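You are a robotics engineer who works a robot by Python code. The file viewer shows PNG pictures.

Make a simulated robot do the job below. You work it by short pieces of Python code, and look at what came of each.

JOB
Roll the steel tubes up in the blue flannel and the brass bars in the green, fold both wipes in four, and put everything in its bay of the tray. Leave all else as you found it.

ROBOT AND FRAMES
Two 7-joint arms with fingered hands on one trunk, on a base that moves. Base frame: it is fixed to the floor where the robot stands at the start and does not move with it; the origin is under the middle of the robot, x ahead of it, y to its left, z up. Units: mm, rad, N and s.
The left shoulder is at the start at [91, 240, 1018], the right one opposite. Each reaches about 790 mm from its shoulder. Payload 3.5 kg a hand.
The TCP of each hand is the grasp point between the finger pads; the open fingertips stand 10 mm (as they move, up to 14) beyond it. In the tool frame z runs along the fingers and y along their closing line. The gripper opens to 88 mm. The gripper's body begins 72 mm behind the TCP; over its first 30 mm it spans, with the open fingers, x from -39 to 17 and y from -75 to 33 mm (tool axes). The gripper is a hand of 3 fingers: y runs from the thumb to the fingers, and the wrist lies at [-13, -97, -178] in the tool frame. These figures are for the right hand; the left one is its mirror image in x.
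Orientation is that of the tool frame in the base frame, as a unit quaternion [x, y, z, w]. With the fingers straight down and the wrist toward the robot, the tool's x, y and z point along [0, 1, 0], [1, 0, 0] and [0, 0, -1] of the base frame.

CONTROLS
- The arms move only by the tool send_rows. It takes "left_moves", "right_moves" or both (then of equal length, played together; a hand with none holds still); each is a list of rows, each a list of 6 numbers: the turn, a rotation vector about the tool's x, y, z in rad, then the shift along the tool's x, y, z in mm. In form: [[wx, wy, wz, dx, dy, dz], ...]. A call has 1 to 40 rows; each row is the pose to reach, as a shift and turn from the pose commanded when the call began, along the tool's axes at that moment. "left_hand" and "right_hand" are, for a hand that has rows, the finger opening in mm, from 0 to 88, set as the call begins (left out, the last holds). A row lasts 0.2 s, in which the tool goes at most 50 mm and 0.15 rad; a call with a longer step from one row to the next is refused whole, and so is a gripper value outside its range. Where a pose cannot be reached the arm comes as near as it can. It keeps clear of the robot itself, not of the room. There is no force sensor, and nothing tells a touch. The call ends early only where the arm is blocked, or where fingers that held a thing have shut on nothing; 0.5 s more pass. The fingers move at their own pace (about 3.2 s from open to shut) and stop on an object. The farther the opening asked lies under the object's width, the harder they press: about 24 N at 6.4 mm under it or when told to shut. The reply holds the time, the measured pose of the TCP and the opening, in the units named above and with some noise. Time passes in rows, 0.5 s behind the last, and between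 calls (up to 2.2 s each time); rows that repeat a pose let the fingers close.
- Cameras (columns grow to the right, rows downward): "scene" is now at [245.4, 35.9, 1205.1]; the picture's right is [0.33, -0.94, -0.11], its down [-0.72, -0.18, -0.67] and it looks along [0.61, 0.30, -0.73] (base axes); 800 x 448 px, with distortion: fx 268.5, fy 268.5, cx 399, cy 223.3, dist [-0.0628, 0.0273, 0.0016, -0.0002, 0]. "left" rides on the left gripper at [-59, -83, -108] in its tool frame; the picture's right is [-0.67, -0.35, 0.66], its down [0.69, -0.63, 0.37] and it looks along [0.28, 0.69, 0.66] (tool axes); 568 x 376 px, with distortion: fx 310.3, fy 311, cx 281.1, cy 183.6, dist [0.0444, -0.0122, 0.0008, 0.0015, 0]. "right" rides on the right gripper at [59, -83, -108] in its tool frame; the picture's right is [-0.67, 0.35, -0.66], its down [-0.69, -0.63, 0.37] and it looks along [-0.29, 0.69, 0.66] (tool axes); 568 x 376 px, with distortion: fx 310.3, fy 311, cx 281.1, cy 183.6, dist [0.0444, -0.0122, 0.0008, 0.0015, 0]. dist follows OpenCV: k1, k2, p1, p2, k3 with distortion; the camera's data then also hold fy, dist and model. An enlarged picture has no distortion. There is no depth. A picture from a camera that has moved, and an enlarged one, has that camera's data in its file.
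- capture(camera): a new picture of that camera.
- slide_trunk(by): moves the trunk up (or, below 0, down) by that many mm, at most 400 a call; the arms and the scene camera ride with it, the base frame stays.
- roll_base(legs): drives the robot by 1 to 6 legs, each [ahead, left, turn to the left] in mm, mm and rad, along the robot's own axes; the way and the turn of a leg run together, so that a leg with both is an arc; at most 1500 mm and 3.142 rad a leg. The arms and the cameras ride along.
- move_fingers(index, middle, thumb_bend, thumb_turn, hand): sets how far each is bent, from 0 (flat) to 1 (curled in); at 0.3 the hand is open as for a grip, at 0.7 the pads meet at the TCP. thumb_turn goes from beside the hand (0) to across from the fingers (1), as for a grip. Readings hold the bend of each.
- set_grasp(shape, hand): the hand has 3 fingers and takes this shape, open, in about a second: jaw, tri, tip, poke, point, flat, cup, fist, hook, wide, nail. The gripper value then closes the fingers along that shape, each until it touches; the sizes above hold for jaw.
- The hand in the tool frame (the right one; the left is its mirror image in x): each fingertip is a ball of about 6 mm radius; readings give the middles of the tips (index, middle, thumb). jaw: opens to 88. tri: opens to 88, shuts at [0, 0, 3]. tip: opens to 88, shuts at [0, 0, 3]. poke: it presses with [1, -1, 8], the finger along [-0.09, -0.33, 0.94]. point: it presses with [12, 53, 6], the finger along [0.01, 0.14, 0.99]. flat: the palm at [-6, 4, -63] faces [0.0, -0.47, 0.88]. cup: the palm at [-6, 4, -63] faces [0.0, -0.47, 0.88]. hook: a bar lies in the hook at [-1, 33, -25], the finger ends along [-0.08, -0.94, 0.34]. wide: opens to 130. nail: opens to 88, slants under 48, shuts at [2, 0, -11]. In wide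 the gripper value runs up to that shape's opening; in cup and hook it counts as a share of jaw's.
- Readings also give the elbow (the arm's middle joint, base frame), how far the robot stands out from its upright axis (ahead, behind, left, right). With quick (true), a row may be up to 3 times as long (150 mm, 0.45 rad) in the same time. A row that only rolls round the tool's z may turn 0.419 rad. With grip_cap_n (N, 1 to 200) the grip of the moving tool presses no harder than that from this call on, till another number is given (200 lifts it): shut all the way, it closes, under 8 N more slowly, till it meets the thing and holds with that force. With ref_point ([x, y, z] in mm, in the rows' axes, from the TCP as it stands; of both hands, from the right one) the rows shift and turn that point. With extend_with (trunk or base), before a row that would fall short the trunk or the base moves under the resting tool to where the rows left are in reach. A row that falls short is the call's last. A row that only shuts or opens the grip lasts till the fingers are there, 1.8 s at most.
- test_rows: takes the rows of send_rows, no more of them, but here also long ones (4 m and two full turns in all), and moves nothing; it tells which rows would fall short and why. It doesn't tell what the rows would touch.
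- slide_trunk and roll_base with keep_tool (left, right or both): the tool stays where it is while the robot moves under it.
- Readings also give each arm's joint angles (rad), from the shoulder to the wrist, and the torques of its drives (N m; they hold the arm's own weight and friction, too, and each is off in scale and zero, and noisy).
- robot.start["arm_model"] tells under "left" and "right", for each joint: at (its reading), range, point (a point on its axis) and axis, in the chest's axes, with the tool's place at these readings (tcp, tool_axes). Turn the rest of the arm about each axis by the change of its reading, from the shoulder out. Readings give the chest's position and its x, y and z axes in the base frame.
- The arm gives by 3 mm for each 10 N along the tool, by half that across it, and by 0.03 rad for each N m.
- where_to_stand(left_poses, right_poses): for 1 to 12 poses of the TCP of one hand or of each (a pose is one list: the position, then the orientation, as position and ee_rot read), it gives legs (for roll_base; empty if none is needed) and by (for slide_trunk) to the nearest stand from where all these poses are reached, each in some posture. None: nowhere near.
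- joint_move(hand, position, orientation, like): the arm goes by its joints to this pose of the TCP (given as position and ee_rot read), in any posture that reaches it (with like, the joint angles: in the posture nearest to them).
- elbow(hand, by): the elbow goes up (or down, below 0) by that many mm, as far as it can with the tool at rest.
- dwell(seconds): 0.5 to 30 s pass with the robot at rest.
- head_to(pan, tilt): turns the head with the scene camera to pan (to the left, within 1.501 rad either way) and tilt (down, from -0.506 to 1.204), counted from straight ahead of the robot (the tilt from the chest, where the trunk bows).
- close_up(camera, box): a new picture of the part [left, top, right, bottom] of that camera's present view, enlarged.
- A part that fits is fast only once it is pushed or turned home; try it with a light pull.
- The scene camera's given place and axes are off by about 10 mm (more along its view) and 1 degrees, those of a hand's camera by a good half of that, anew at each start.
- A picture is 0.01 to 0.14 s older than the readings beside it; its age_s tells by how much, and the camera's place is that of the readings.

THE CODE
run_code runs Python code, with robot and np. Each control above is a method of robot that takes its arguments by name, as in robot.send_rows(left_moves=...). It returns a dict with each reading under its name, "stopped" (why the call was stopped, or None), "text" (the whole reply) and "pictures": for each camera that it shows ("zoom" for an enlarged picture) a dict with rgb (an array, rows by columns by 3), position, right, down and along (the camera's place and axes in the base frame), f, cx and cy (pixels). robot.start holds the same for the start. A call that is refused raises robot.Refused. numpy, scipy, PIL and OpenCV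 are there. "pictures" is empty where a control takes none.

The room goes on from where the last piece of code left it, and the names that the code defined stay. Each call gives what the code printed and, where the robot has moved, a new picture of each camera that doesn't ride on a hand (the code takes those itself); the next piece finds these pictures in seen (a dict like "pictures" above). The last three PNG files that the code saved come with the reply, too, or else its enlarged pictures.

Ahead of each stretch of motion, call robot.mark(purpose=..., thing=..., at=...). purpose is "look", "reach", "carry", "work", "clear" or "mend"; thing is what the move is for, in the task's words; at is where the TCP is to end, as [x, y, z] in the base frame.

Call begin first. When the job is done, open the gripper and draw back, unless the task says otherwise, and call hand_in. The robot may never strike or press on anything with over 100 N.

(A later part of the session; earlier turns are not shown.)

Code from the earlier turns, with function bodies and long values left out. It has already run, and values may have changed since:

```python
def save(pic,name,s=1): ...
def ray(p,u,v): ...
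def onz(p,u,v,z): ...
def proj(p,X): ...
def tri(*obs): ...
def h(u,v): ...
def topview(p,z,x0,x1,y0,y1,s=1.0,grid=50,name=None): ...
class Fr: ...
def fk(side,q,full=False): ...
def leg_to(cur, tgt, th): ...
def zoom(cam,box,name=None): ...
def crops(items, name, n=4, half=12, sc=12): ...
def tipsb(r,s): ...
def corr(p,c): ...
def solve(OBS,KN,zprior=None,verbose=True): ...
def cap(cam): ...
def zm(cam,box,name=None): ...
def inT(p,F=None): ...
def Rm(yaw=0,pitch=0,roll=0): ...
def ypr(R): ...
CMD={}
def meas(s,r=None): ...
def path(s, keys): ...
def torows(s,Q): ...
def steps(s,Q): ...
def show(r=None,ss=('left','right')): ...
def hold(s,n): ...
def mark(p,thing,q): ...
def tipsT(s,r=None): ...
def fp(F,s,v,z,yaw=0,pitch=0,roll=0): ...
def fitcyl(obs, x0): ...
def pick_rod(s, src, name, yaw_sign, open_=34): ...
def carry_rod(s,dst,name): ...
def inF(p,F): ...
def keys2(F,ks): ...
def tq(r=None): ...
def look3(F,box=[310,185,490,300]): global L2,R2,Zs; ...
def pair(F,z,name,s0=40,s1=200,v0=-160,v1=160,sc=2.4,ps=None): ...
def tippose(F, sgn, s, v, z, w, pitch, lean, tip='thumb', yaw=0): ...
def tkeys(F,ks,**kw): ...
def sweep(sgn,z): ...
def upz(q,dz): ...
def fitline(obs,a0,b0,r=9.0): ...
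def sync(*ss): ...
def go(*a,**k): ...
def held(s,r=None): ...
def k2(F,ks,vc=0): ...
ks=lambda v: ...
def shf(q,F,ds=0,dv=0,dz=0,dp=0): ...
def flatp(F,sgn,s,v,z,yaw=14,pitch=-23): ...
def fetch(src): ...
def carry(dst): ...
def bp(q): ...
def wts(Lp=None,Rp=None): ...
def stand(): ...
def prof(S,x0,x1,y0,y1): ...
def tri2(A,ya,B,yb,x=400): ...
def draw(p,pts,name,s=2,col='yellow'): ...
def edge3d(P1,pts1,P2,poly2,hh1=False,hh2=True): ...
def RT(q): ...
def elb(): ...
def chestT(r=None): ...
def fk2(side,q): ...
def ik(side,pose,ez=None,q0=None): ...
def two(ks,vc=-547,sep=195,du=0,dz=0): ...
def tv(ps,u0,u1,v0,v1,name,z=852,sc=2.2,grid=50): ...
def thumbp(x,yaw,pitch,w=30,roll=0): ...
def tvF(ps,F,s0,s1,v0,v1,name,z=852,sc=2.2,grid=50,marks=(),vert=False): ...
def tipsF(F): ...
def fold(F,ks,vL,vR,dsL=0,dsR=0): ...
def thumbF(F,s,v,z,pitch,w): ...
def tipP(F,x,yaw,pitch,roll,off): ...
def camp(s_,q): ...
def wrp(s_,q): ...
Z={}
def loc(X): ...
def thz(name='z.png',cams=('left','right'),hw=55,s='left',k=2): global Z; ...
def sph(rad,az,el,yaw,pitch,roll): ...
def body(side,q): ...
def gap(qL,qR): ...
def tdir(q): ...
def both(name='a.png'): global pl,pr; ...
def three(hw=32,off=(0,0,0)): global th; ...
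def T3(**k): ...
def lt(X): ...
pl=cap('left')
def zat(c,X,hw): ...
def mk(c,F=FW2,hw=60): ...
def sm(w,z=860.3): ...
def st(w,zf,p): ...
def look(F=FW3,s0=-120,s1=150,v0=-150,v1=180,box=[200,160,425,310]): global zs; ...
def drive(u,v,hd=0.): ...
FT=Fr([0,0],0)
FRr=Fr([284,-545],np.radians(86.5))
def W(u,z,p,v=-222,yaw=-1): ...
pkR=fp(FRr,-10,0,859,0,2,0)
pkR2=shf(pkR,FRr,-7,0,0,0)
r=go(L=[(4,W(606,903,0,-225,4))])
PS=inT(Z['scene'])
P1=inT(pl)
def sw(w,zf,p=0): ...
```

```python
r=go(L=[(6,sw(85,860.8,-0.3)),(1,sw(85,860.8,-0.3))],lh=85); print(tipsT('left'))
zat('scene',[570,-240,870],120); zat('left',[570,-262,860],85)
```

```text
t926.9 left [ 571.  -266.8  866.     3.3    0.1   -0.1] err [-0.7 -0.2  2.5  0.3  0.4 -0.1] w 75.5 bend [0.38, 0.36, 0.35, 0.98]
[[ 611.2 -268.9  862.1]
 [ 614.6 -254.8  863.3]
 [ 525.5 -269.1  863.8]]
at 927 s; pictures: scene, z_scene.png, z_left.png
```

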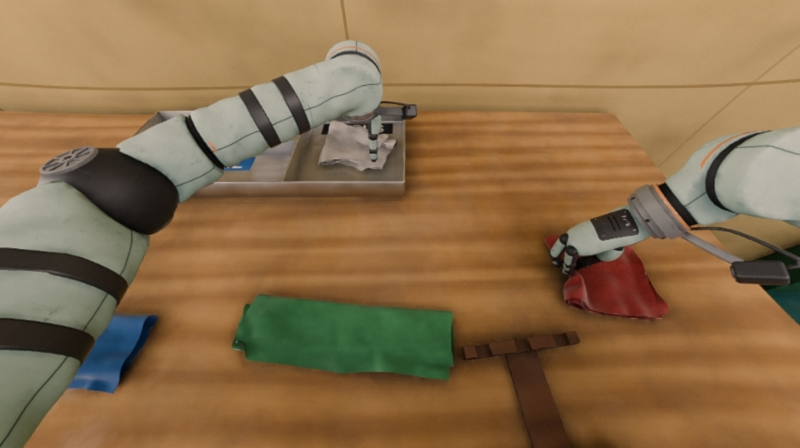

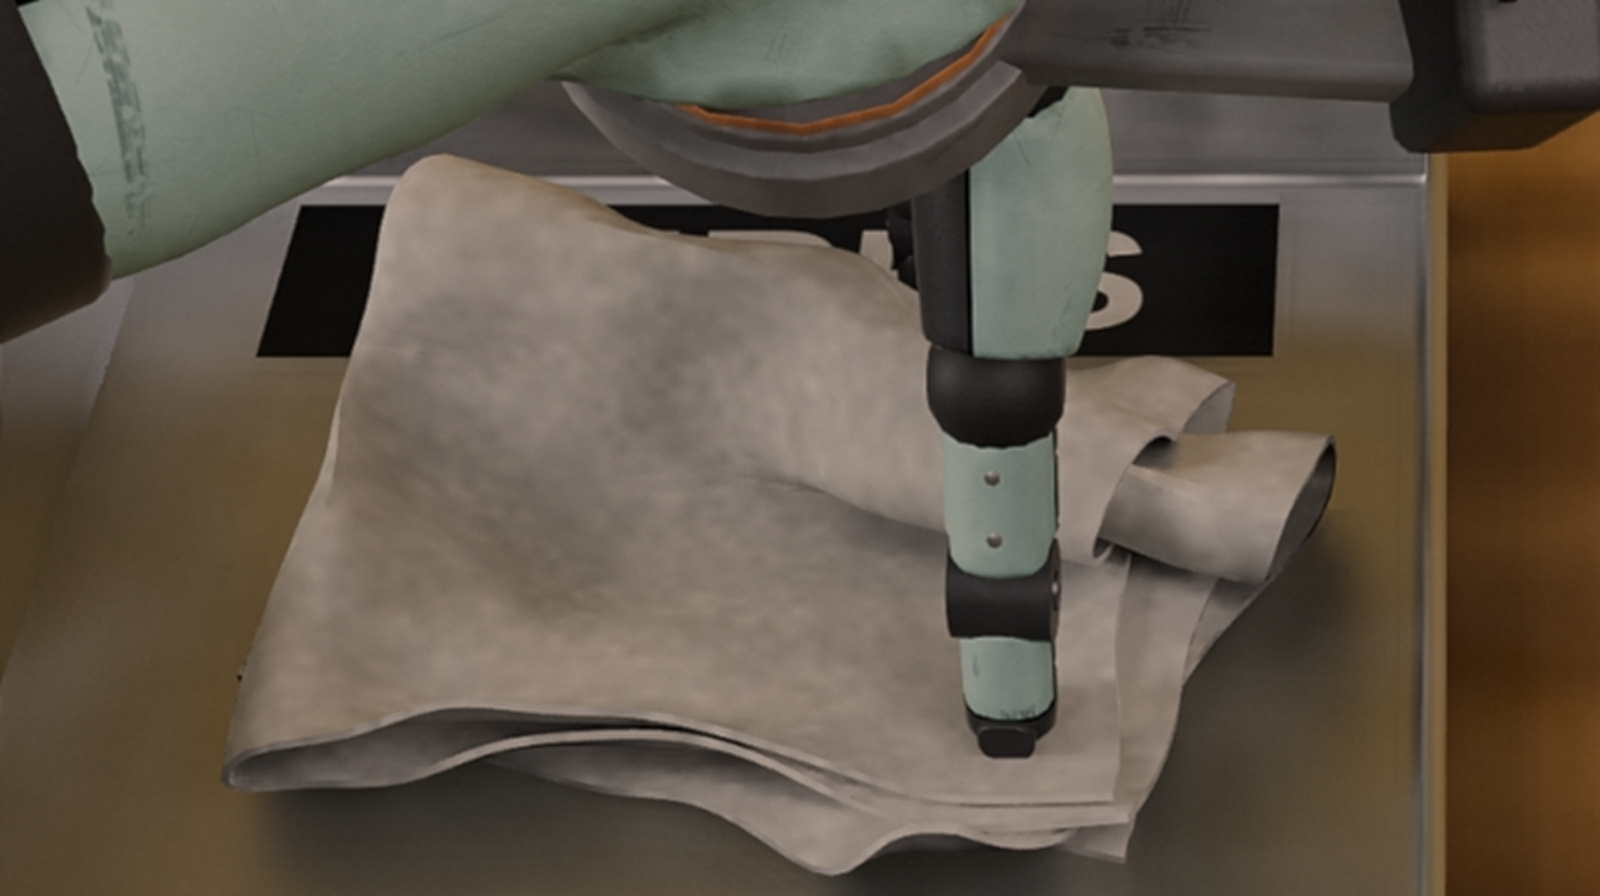

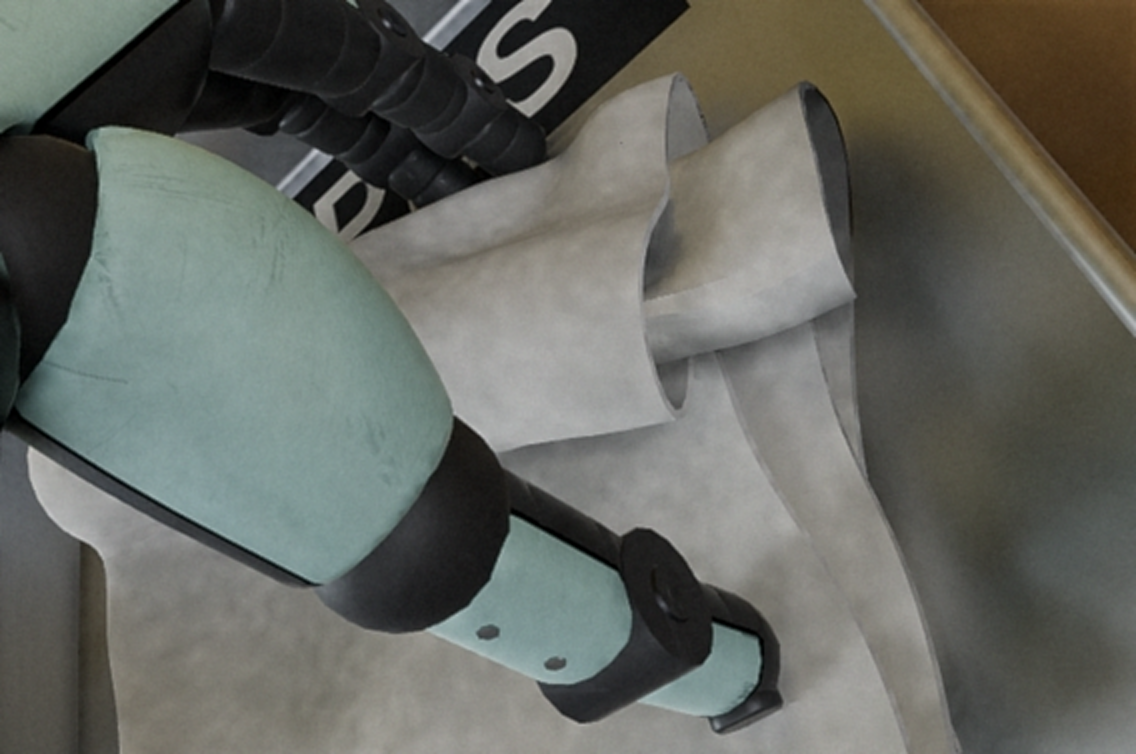

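```python
PS=inT(Z['scene']); PL=inT(Z['left'])
for k,o in {'flap':dict(l=(675,420),s=(1095,560)),'flap in':dict(l=(855,297),s=(1267,582)),'crease':dict(l=(680,75),s=(1232,385))}.items(): print(k,T3(**o))
print(onz(PS,1115/2,800/2,858))
def sx(w,zt,p): return tipP(FT,[522,-273,zt],-3,p,0,[0,-(w/2+6),3.0])
q0=CMD['left'].copy()
mark('mend','white wipe',sx(80,861.5,-5))
go(L=[(3,upz(q0,30))])
go(L=[(9,sx(8,893,-8)),(2,sx(8,885,-8)),(4,sx(8,861.8,-8))],lh=8); print(tipsT('left'))
zat('scene',[560,-240,870],120); zat('left',[560,-272,860],75)
```

```text
flap (array([ 548.6, -280.7,  869.8]), [1.3, 1.3])
flap in (array([ 551.7, -305.1,  862.2]), [0.9, 0.9])
crease (array([ 600.1, -300. ,  860.2]), [0.5, 0.5])
[ 510.5 -284.6  858. ]
t928.3 left [ 571.6 -266.4  894.     3.3   -0.2   -0.1] err [-0.1  0.1  0.5  0.3  0.1 -0.1] w 81.0 bend [0.32, 0.31, 0.33, 0.97]
t931.6 left [ 530.5 -273.2  868.6   -3.    -7.8    0. ] err [-1.   0.3  2.4  0.   0.2  0. ] w 7.8 bend [0.66, 0.67, 0.66, 1.0]
[[ 540.7 -278.7  866.2]
 [ 541.3 -264.8  867. ]
 [ 521.1 -272.8  865.2]]
at 932 s; pictures: scene, z_scene.png, z_left.png
```

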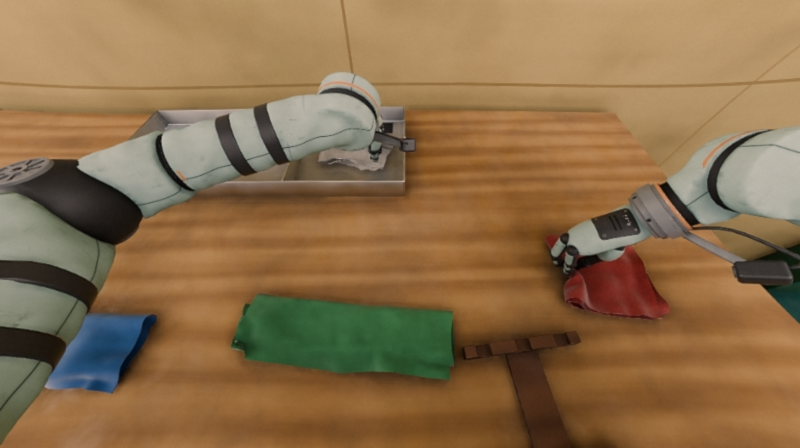

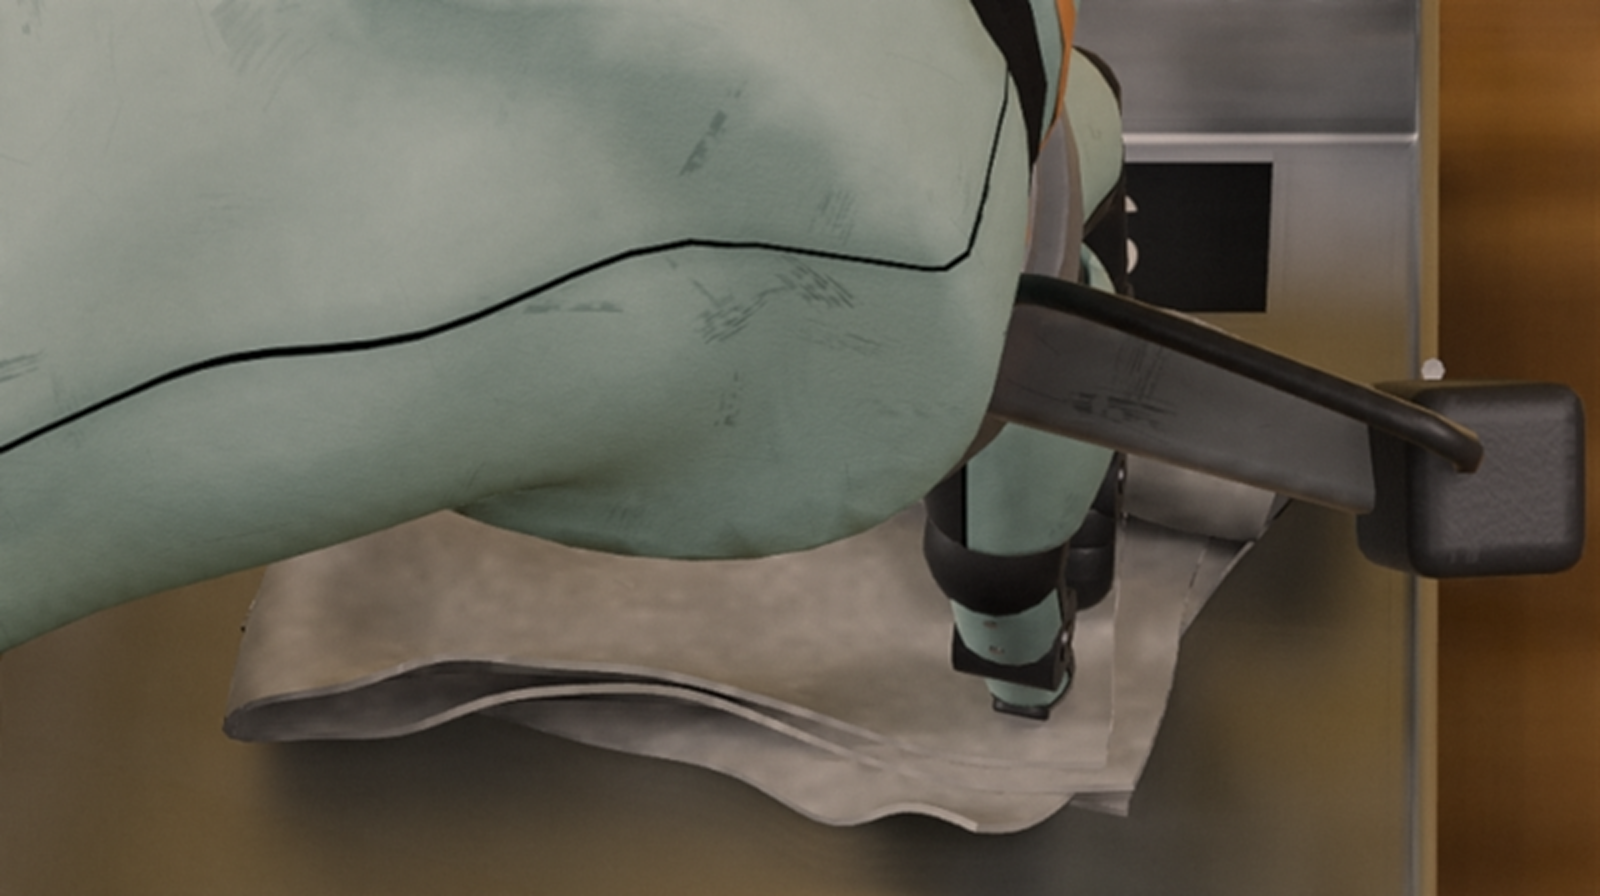

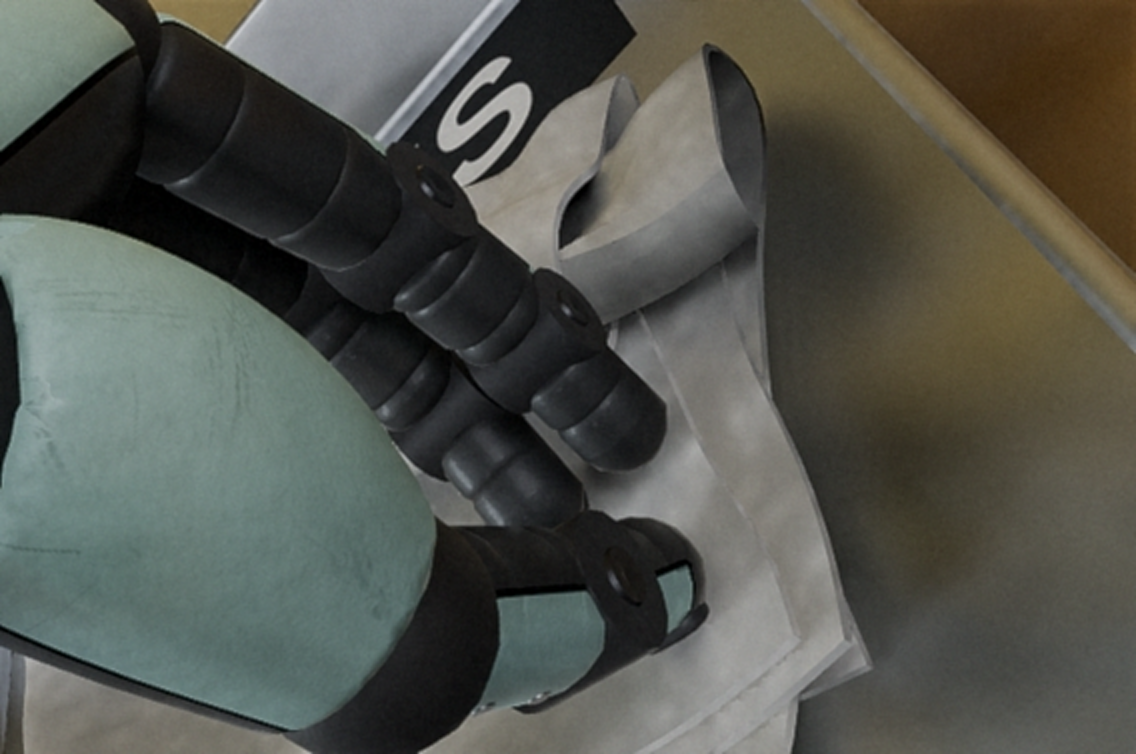

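```python
r=go(L=[(13,sx(80,861.3,-5)),(2,sx(80,861.3,-5))],lh=80); print(tipsT('left'))
zat('scene',[570,-240,870],120); zat('left',[580,-272,860],85)
```

```text
t934.7 left [ 566.7 -275.1  870.3   -3.    -4.9    0.3] err [-0.8  0.3  2.   0.   0.1  0.3] w 69.2 bend [0.42, 0.41, 0.37, 0.98]
[[ 602.9 -281.7  869.6]
 [ 605.2 -267.8  871. ]
 [ 521.8 -272.3  864.8]]
at 935 s; pictures: scene, z_scene.png, z_left.png
```

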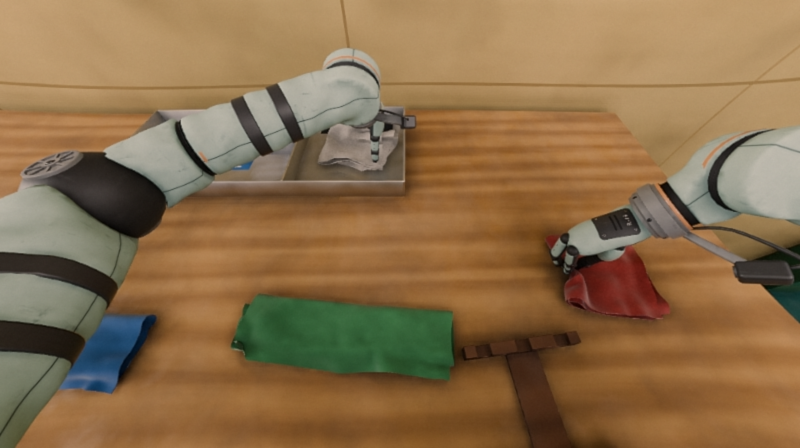

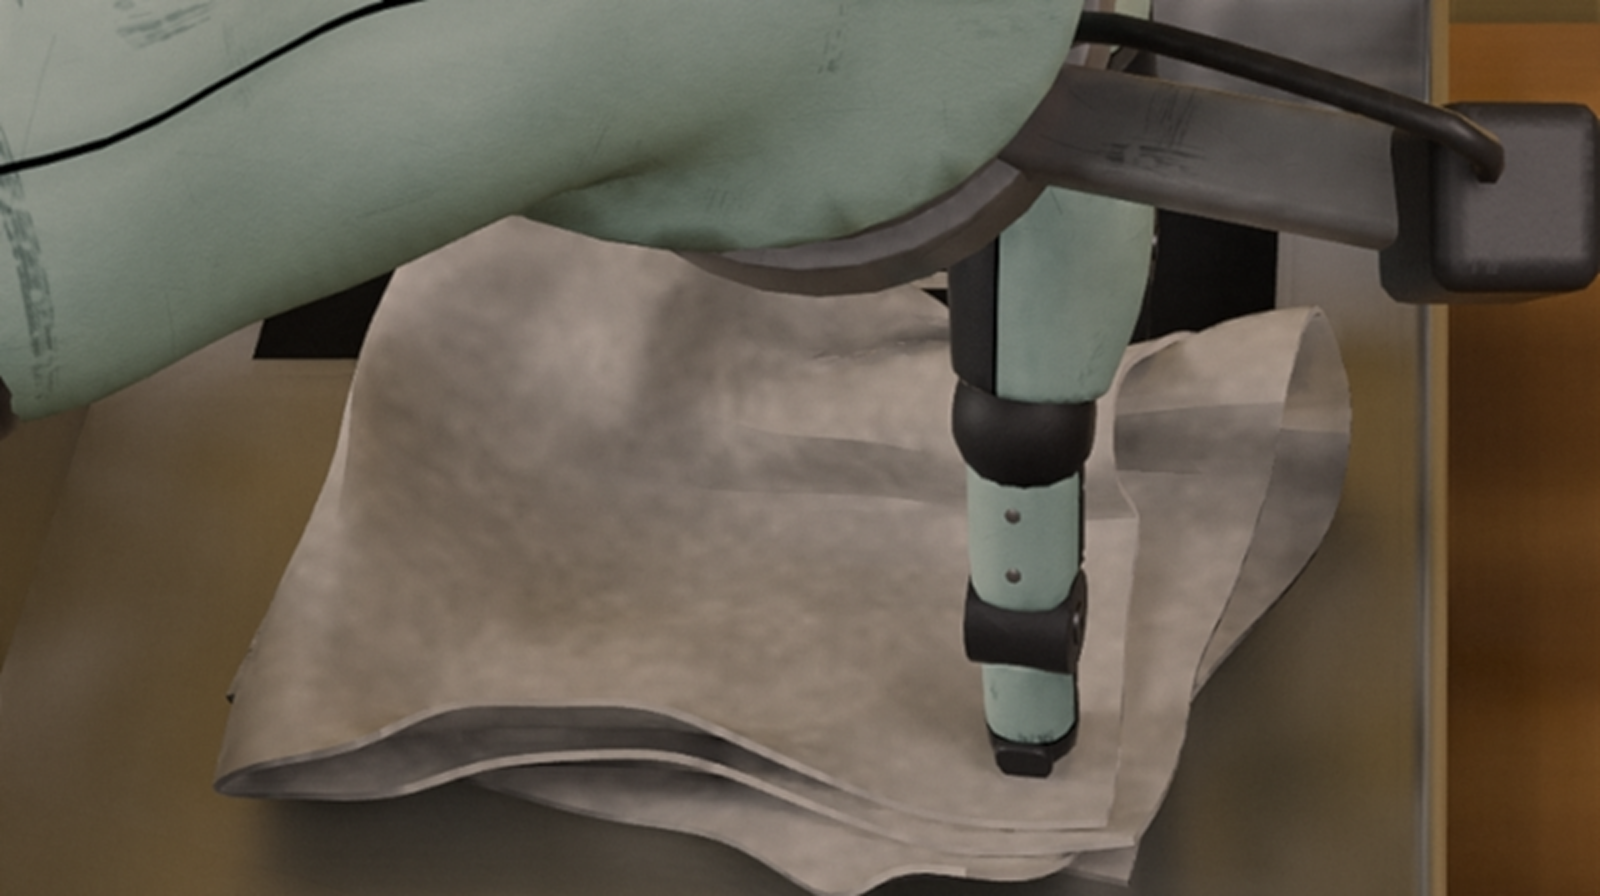

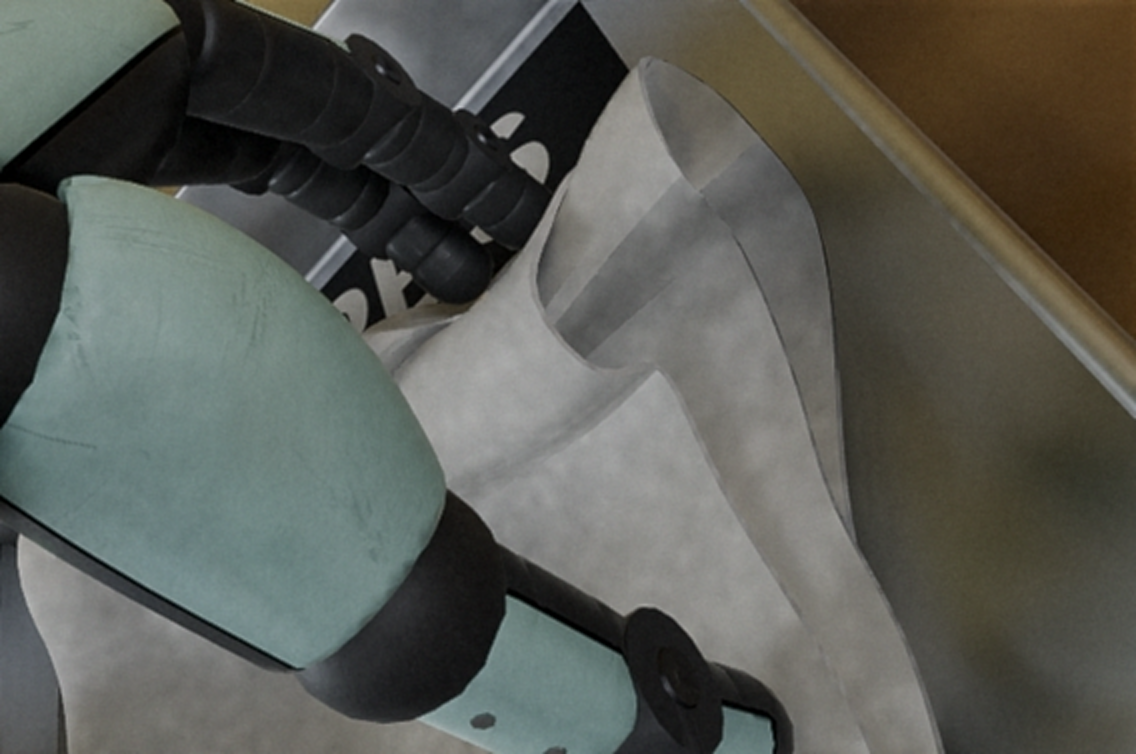

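```python
zat('scene',[570,-240,870],120); zat('left',[580,-272,860],85)
```

```text
at 935 s; pictures: z_scene.png, z_left.png
```

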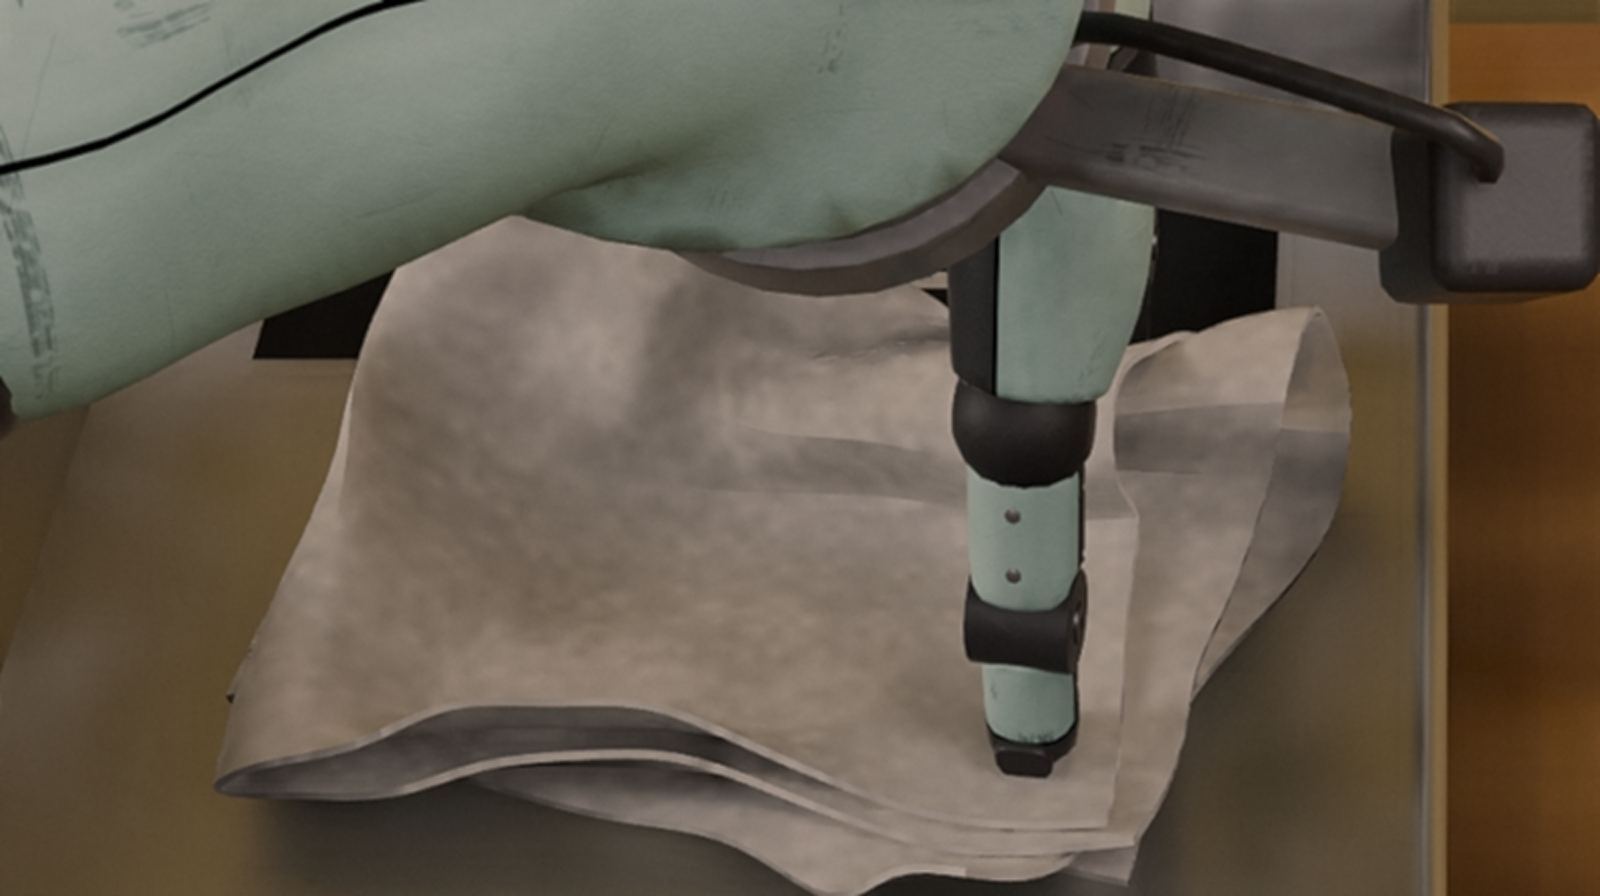

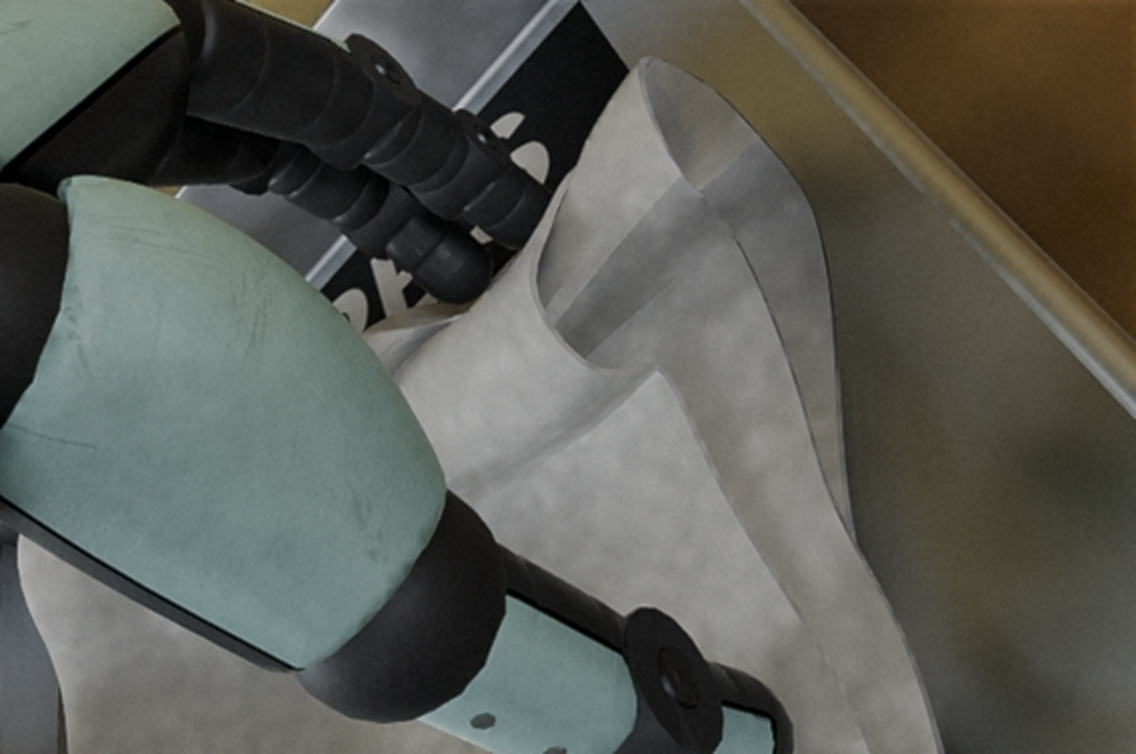

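```python
import inspect
show()
print(CMD)
both()
```

```text
t934.7 left [ 566.7 -275.1  870.3   -3.    -4.9    0.3] err [-0.8  0.3  2.   0.   0.1  0.3] w 69.2 bend [0.42, 0.41, 0.37, 0.98]
t934.7 right [ 282.9 -561.6  861.4   86.7    2.2    0.1] err [-0.1  0.4  2.4  0.2  0.2  0.1] w 0.0 bend [0.72, 0.72, 0.62, 1.0]
{'left': array([ 567.5, -275.4,  868.3,   -3. ,   -5. ,    0. ]), 'right': array([ 283. , -562. ,  859. ,   86.5,    2. ,    0. ])}
at 935 s; pictures: a.png
```

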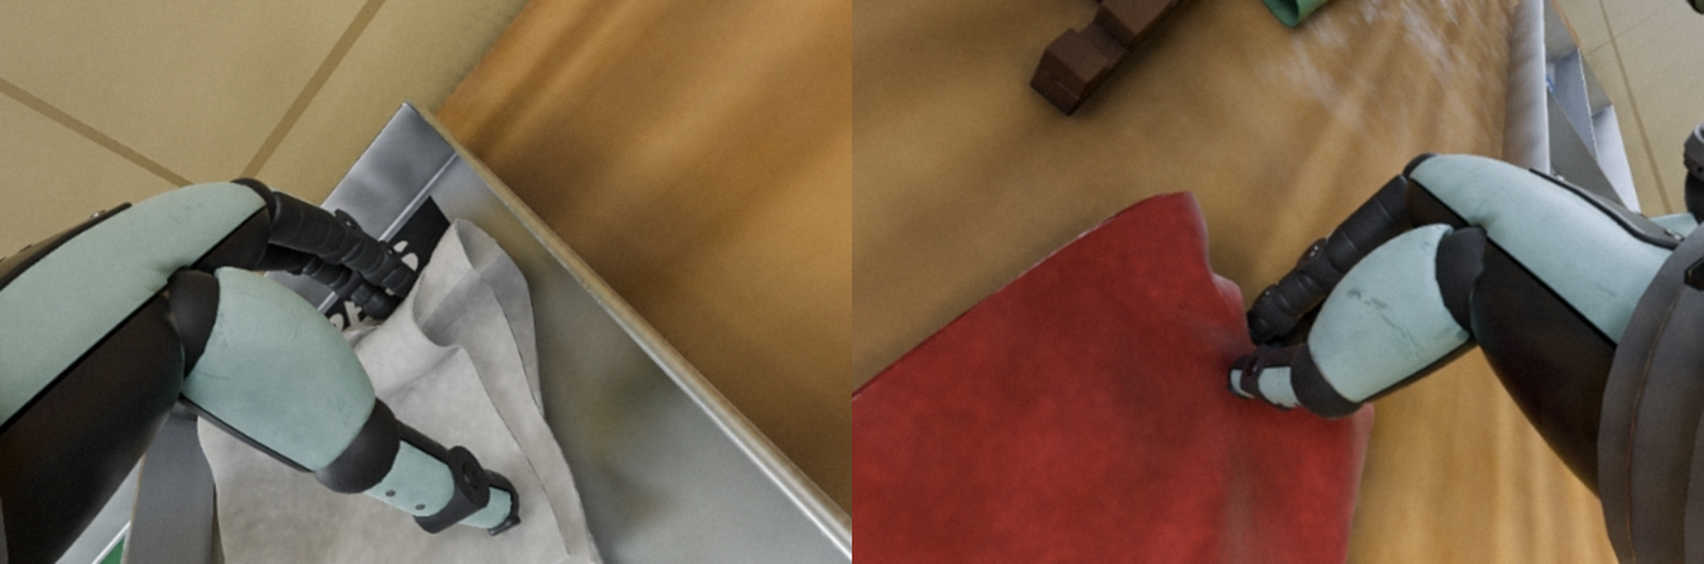

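```python
qL=CMD['left'].copy(); qR=CMD['right'].copy()
L1=upz(qL,35); L1[0]+=6
L2=np.array([545,-200,985,-3,-10,0.])
mark('clear','white wipe',L2)
R1=upz(qR,22); R2=upz(qR,85); R2[1]-=18
go(L=[(2,L1),(4,L2)],R=[(2,R1),(4,R2)])
both()
zat('scene',[555,-226,860],130)
```

```text
t936.4 left [ 544.8 -200.1  985.2   -3.   -10.    -0. ] err [-0.2 -0.1  0.2 -0.   0.  -0. ] w 80.7 bend [0.33, 0.34, 0.33, 0.98]
t936.4 right [ 282.9 -579.4  944.2   86.7    2.1    0.2] err [-0.1  0.6  0.2  0.2  0.1  0.2] w 0.0 bend [0.72, 0.72, 0.62, 1.0]
at 936 s; pictures: scene, a.png, z_scene.png
```

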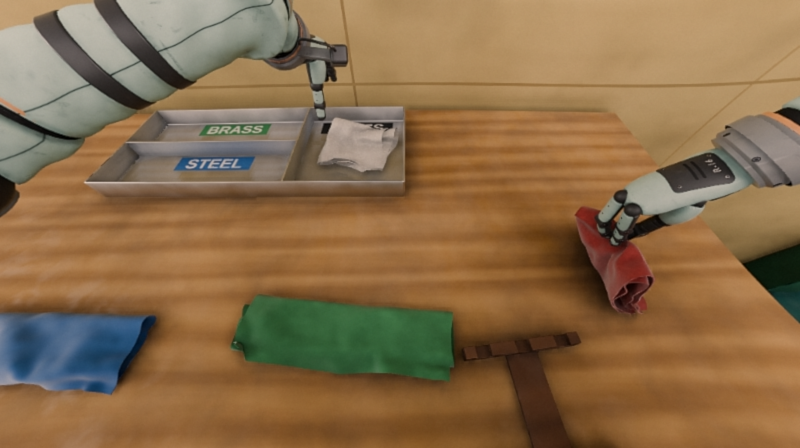

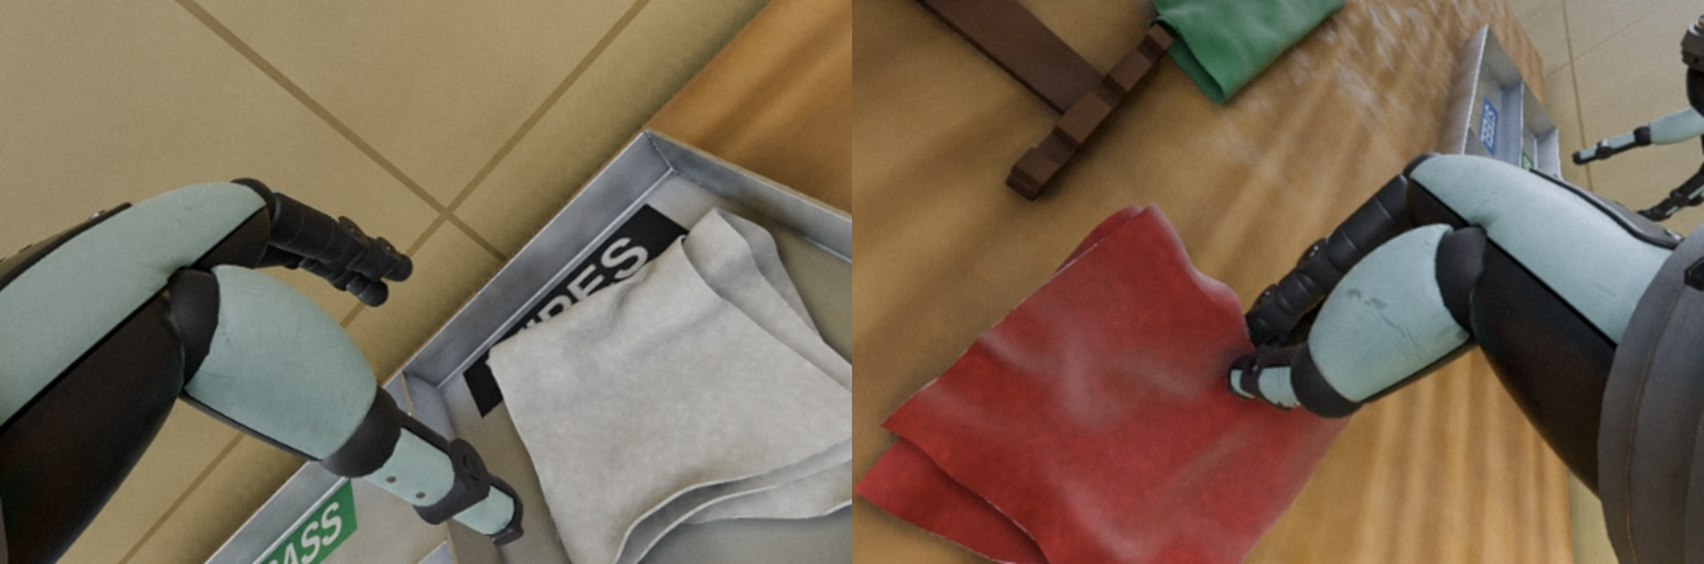

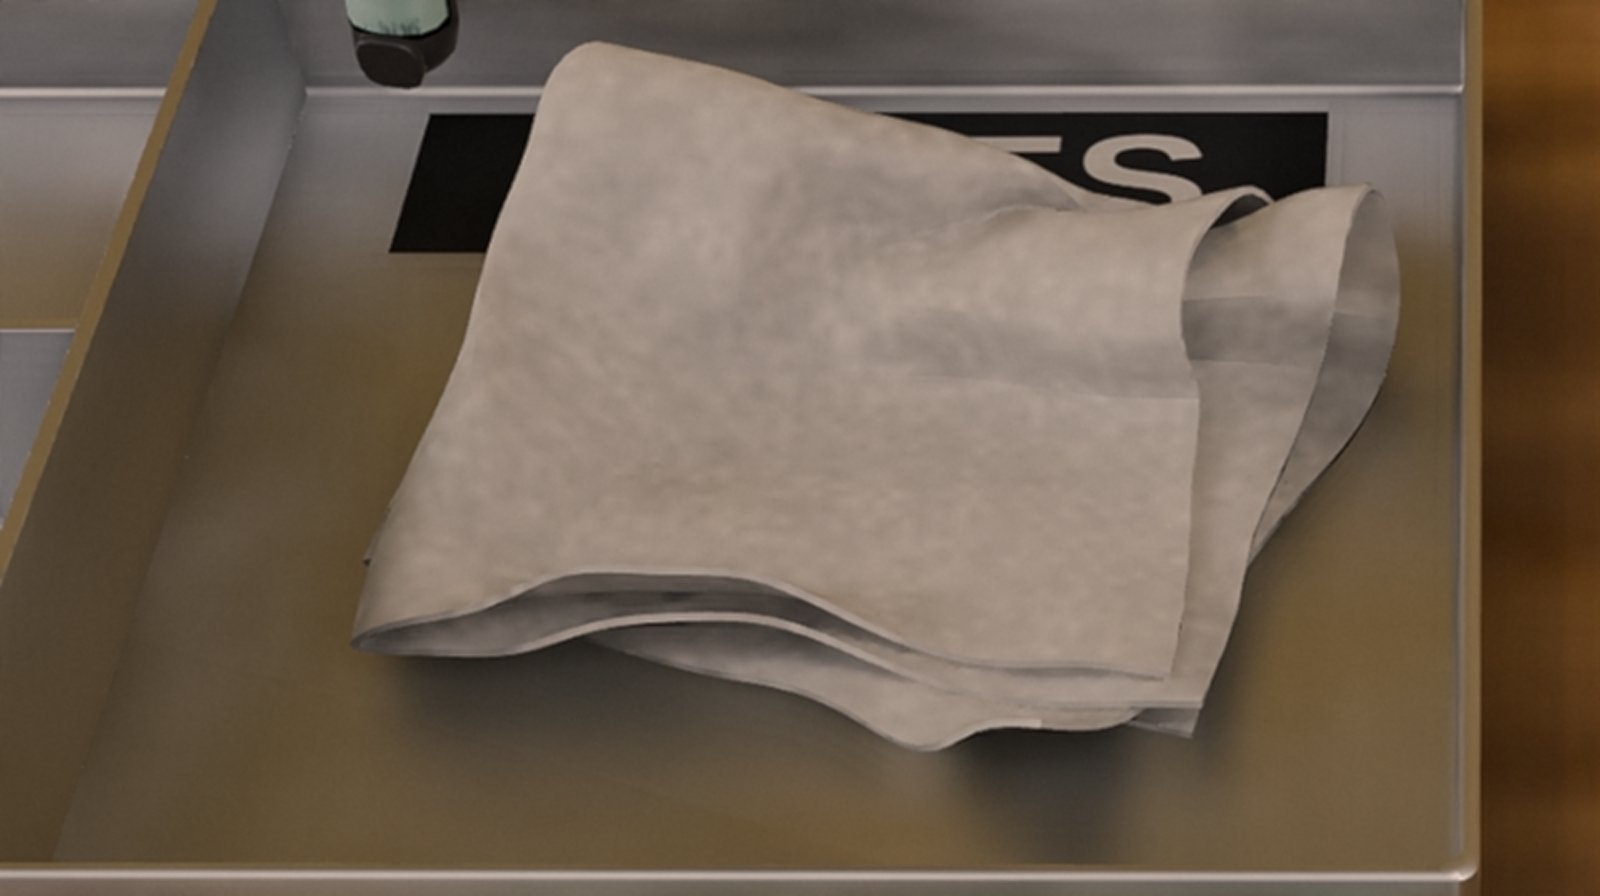

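```python
Rf=np.array([505,-391,1046,0,-14,0.])
mark('carry','red wipe',[516,-226,1046,0,-14,0])
Lf=np.array([400,-95,1015,0,-8,0.])
go(L=[(9,(CMD['left']+Lf)/2+np.array([0,0,8,0,0,0])),(9,Lf)],R=[(5,np.array([305,-575,1015,68,0,0.])),(6,np.array([400,-495,1046,35,-7,0.])),(7,Rf)])
elb()
drive(-113,-165)
show(); elb(); stand()
both()
```

```text
t941.0 left [ 400.4  -94.3 1015.1   -0.1   -8.    -0. ] err [ 0.4  0.7  0.1 -0.1  0.  -0. ] w 80.7 bend [0.33, 0.34, 0.33, 0.98]
t941.0 right [ 505.4 -390.9 1046.4    0.   -14.2   -0. ] err [ 0.4  0.1  0.4  0.  -0.2 -0. ] w 0.0 bend [0.72, 0.72, 0.62, 1.0]
elbows [ 143.4  166.8 1123. ] [ 259.5 -666.  1137. ] 
 jl [1.67, 1.524, -0.908, 2.234, 1.772, -1.702, 1.689] 
 jr [1.969, 0.909, -1.152, 1.731, 1.559, -1.78, 1.805]
None (array([-114.9, -162.2]), np.float64(-0.26202863750284905))
t943.4 left [ 409.5   69.7 1015.1    0.2   -7.9    0.1] err [0. 0. 0. 0. 0. 0.] w 80.7 bend [0.33, 0.34, 0.33, 0.98]
t943.4 right [ 516.3 -226.4 1046.4    0.4  -14.2    0. ] err [0. 0. 0. 0. 0. 0.] w 0.0 bend [0.72, 0.72, 0.62, 1.0]
elbows [ 151.1  329.4 1123. ] [ 271.9 -501.7 1137. ] 
 jl [1.67, 1.524, -0.908, 2.234, 1.772, -1.702, 1.689] 
 jr [1.969, 0.909, -1.154, 1.731, 1.559, -1.78, 1.805]
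at 945 s; pictures: scene, a.png
```

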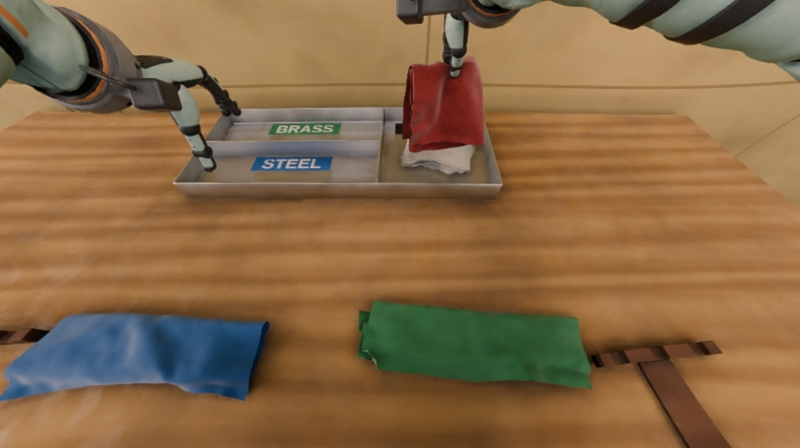

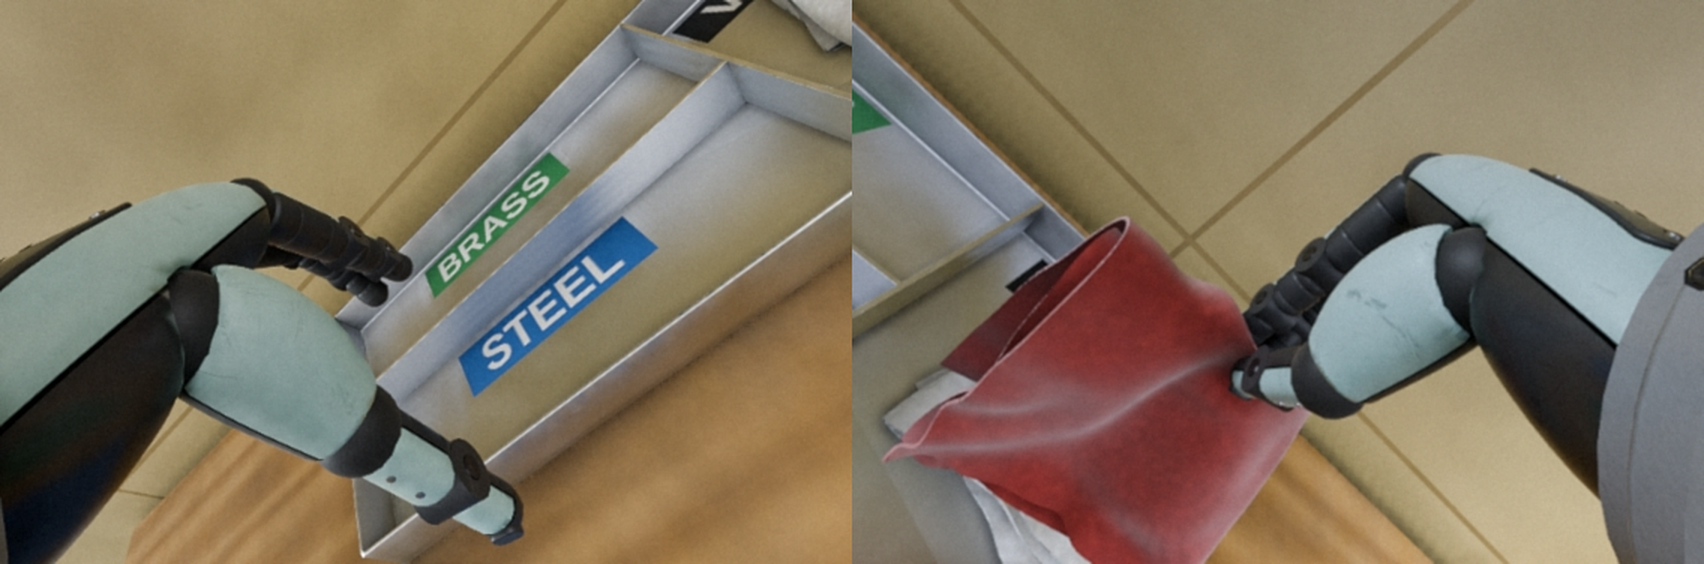

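```python
zat('scene',[500,-215,930],150)
PS=inT(Z['scene'])
zat('right',[490,-200,920],110)
PR=inT(Z['right'])
```

```text
at 946 s; pictures: z_scene.png, z_right.png
```

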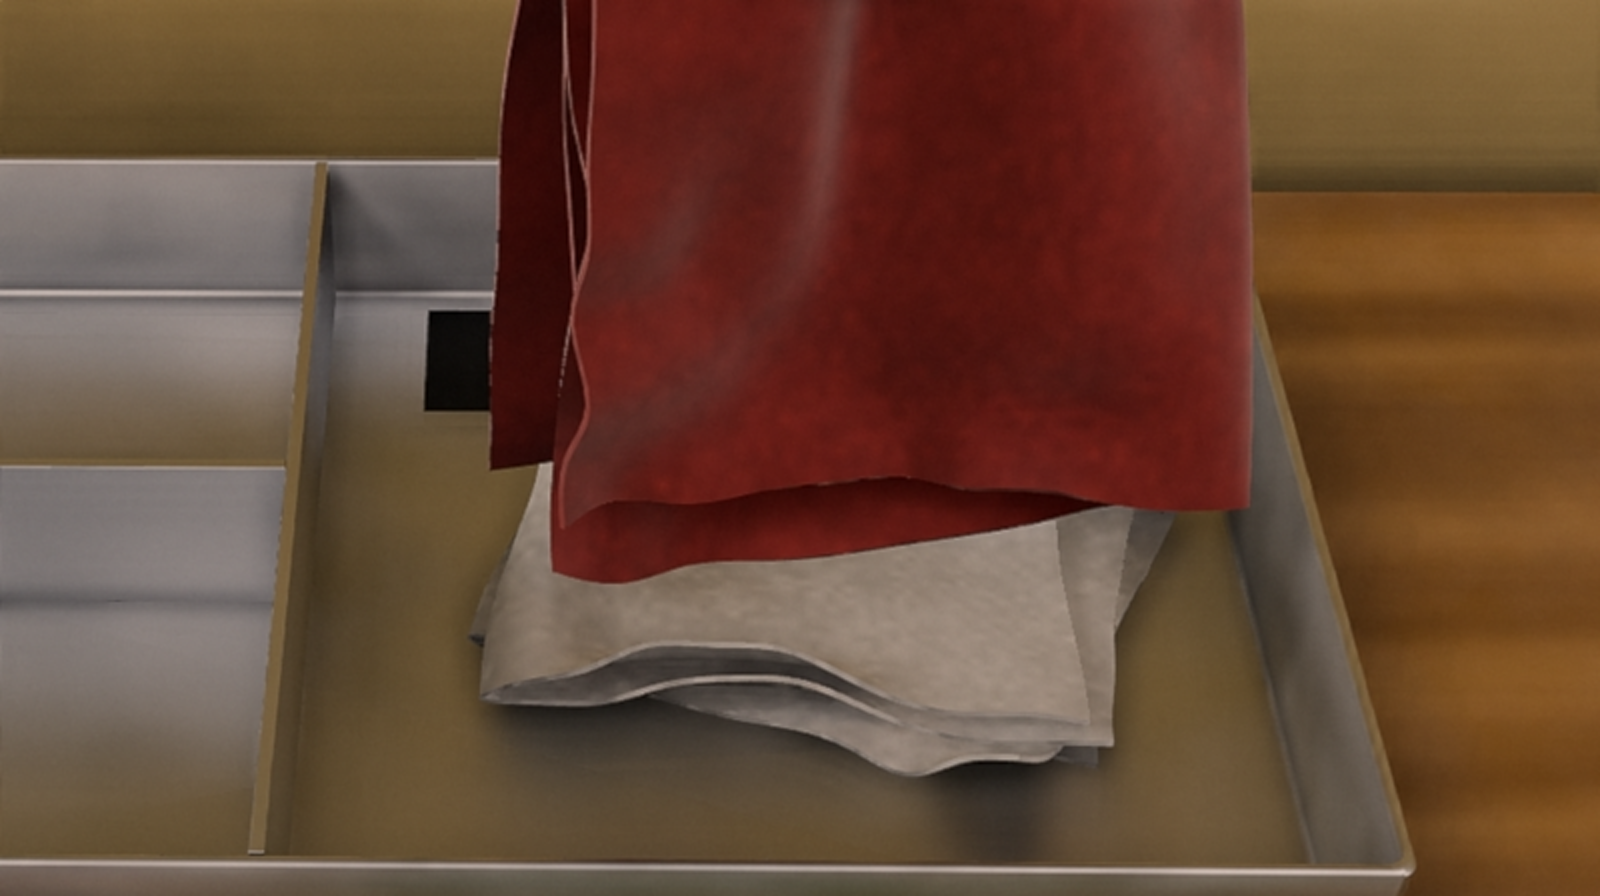

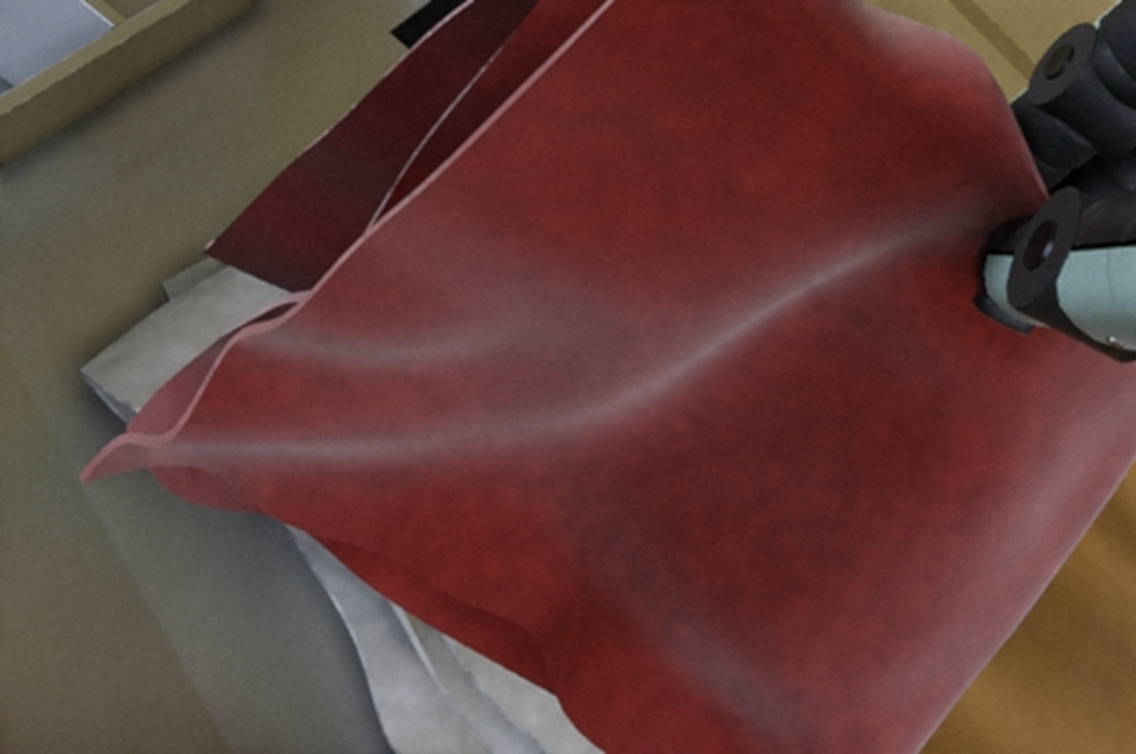

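```python
print('top layer corner',T3(s=(562,528),r=(82,482)))
print('bottom layer corner',T3(s=(492,469),r=(206,250)))
print('2nd corner',T3(s=(553,570),r=(128,432)))
print('white near left',T3(s=(481,697),r=(82,372)))
for z in (900,915): print(z,onz(PS,(1250/2,505/2),z) if True else 0)
```

```text
top layer corner (array([ 471.7, -171.5,  938.8]), [0.1, 0.1])
bottom layer corner (array([ 515.5, -159.7,  917.7]), [0.3, 0.3])
2nd corner (array([ 489.2, -171. ,  915.1]), [0.1, 0.1])
white near left (array([ 517.4, -157.8,  857.9]), [0.1, 0.1])
Traceback (most recent call last):
  File "code345", line 5, in <module>
    for z in (900,915): print(z,onz(PS,(1250/2,505/2),z) if True else 0)
                                ~~~^^^^^^^^^^^^^^^^^^^^^
TypeError: onz() missing 1 required positional argument: 'z'
at 946 s; pictures: none, as the robot has not moved
```

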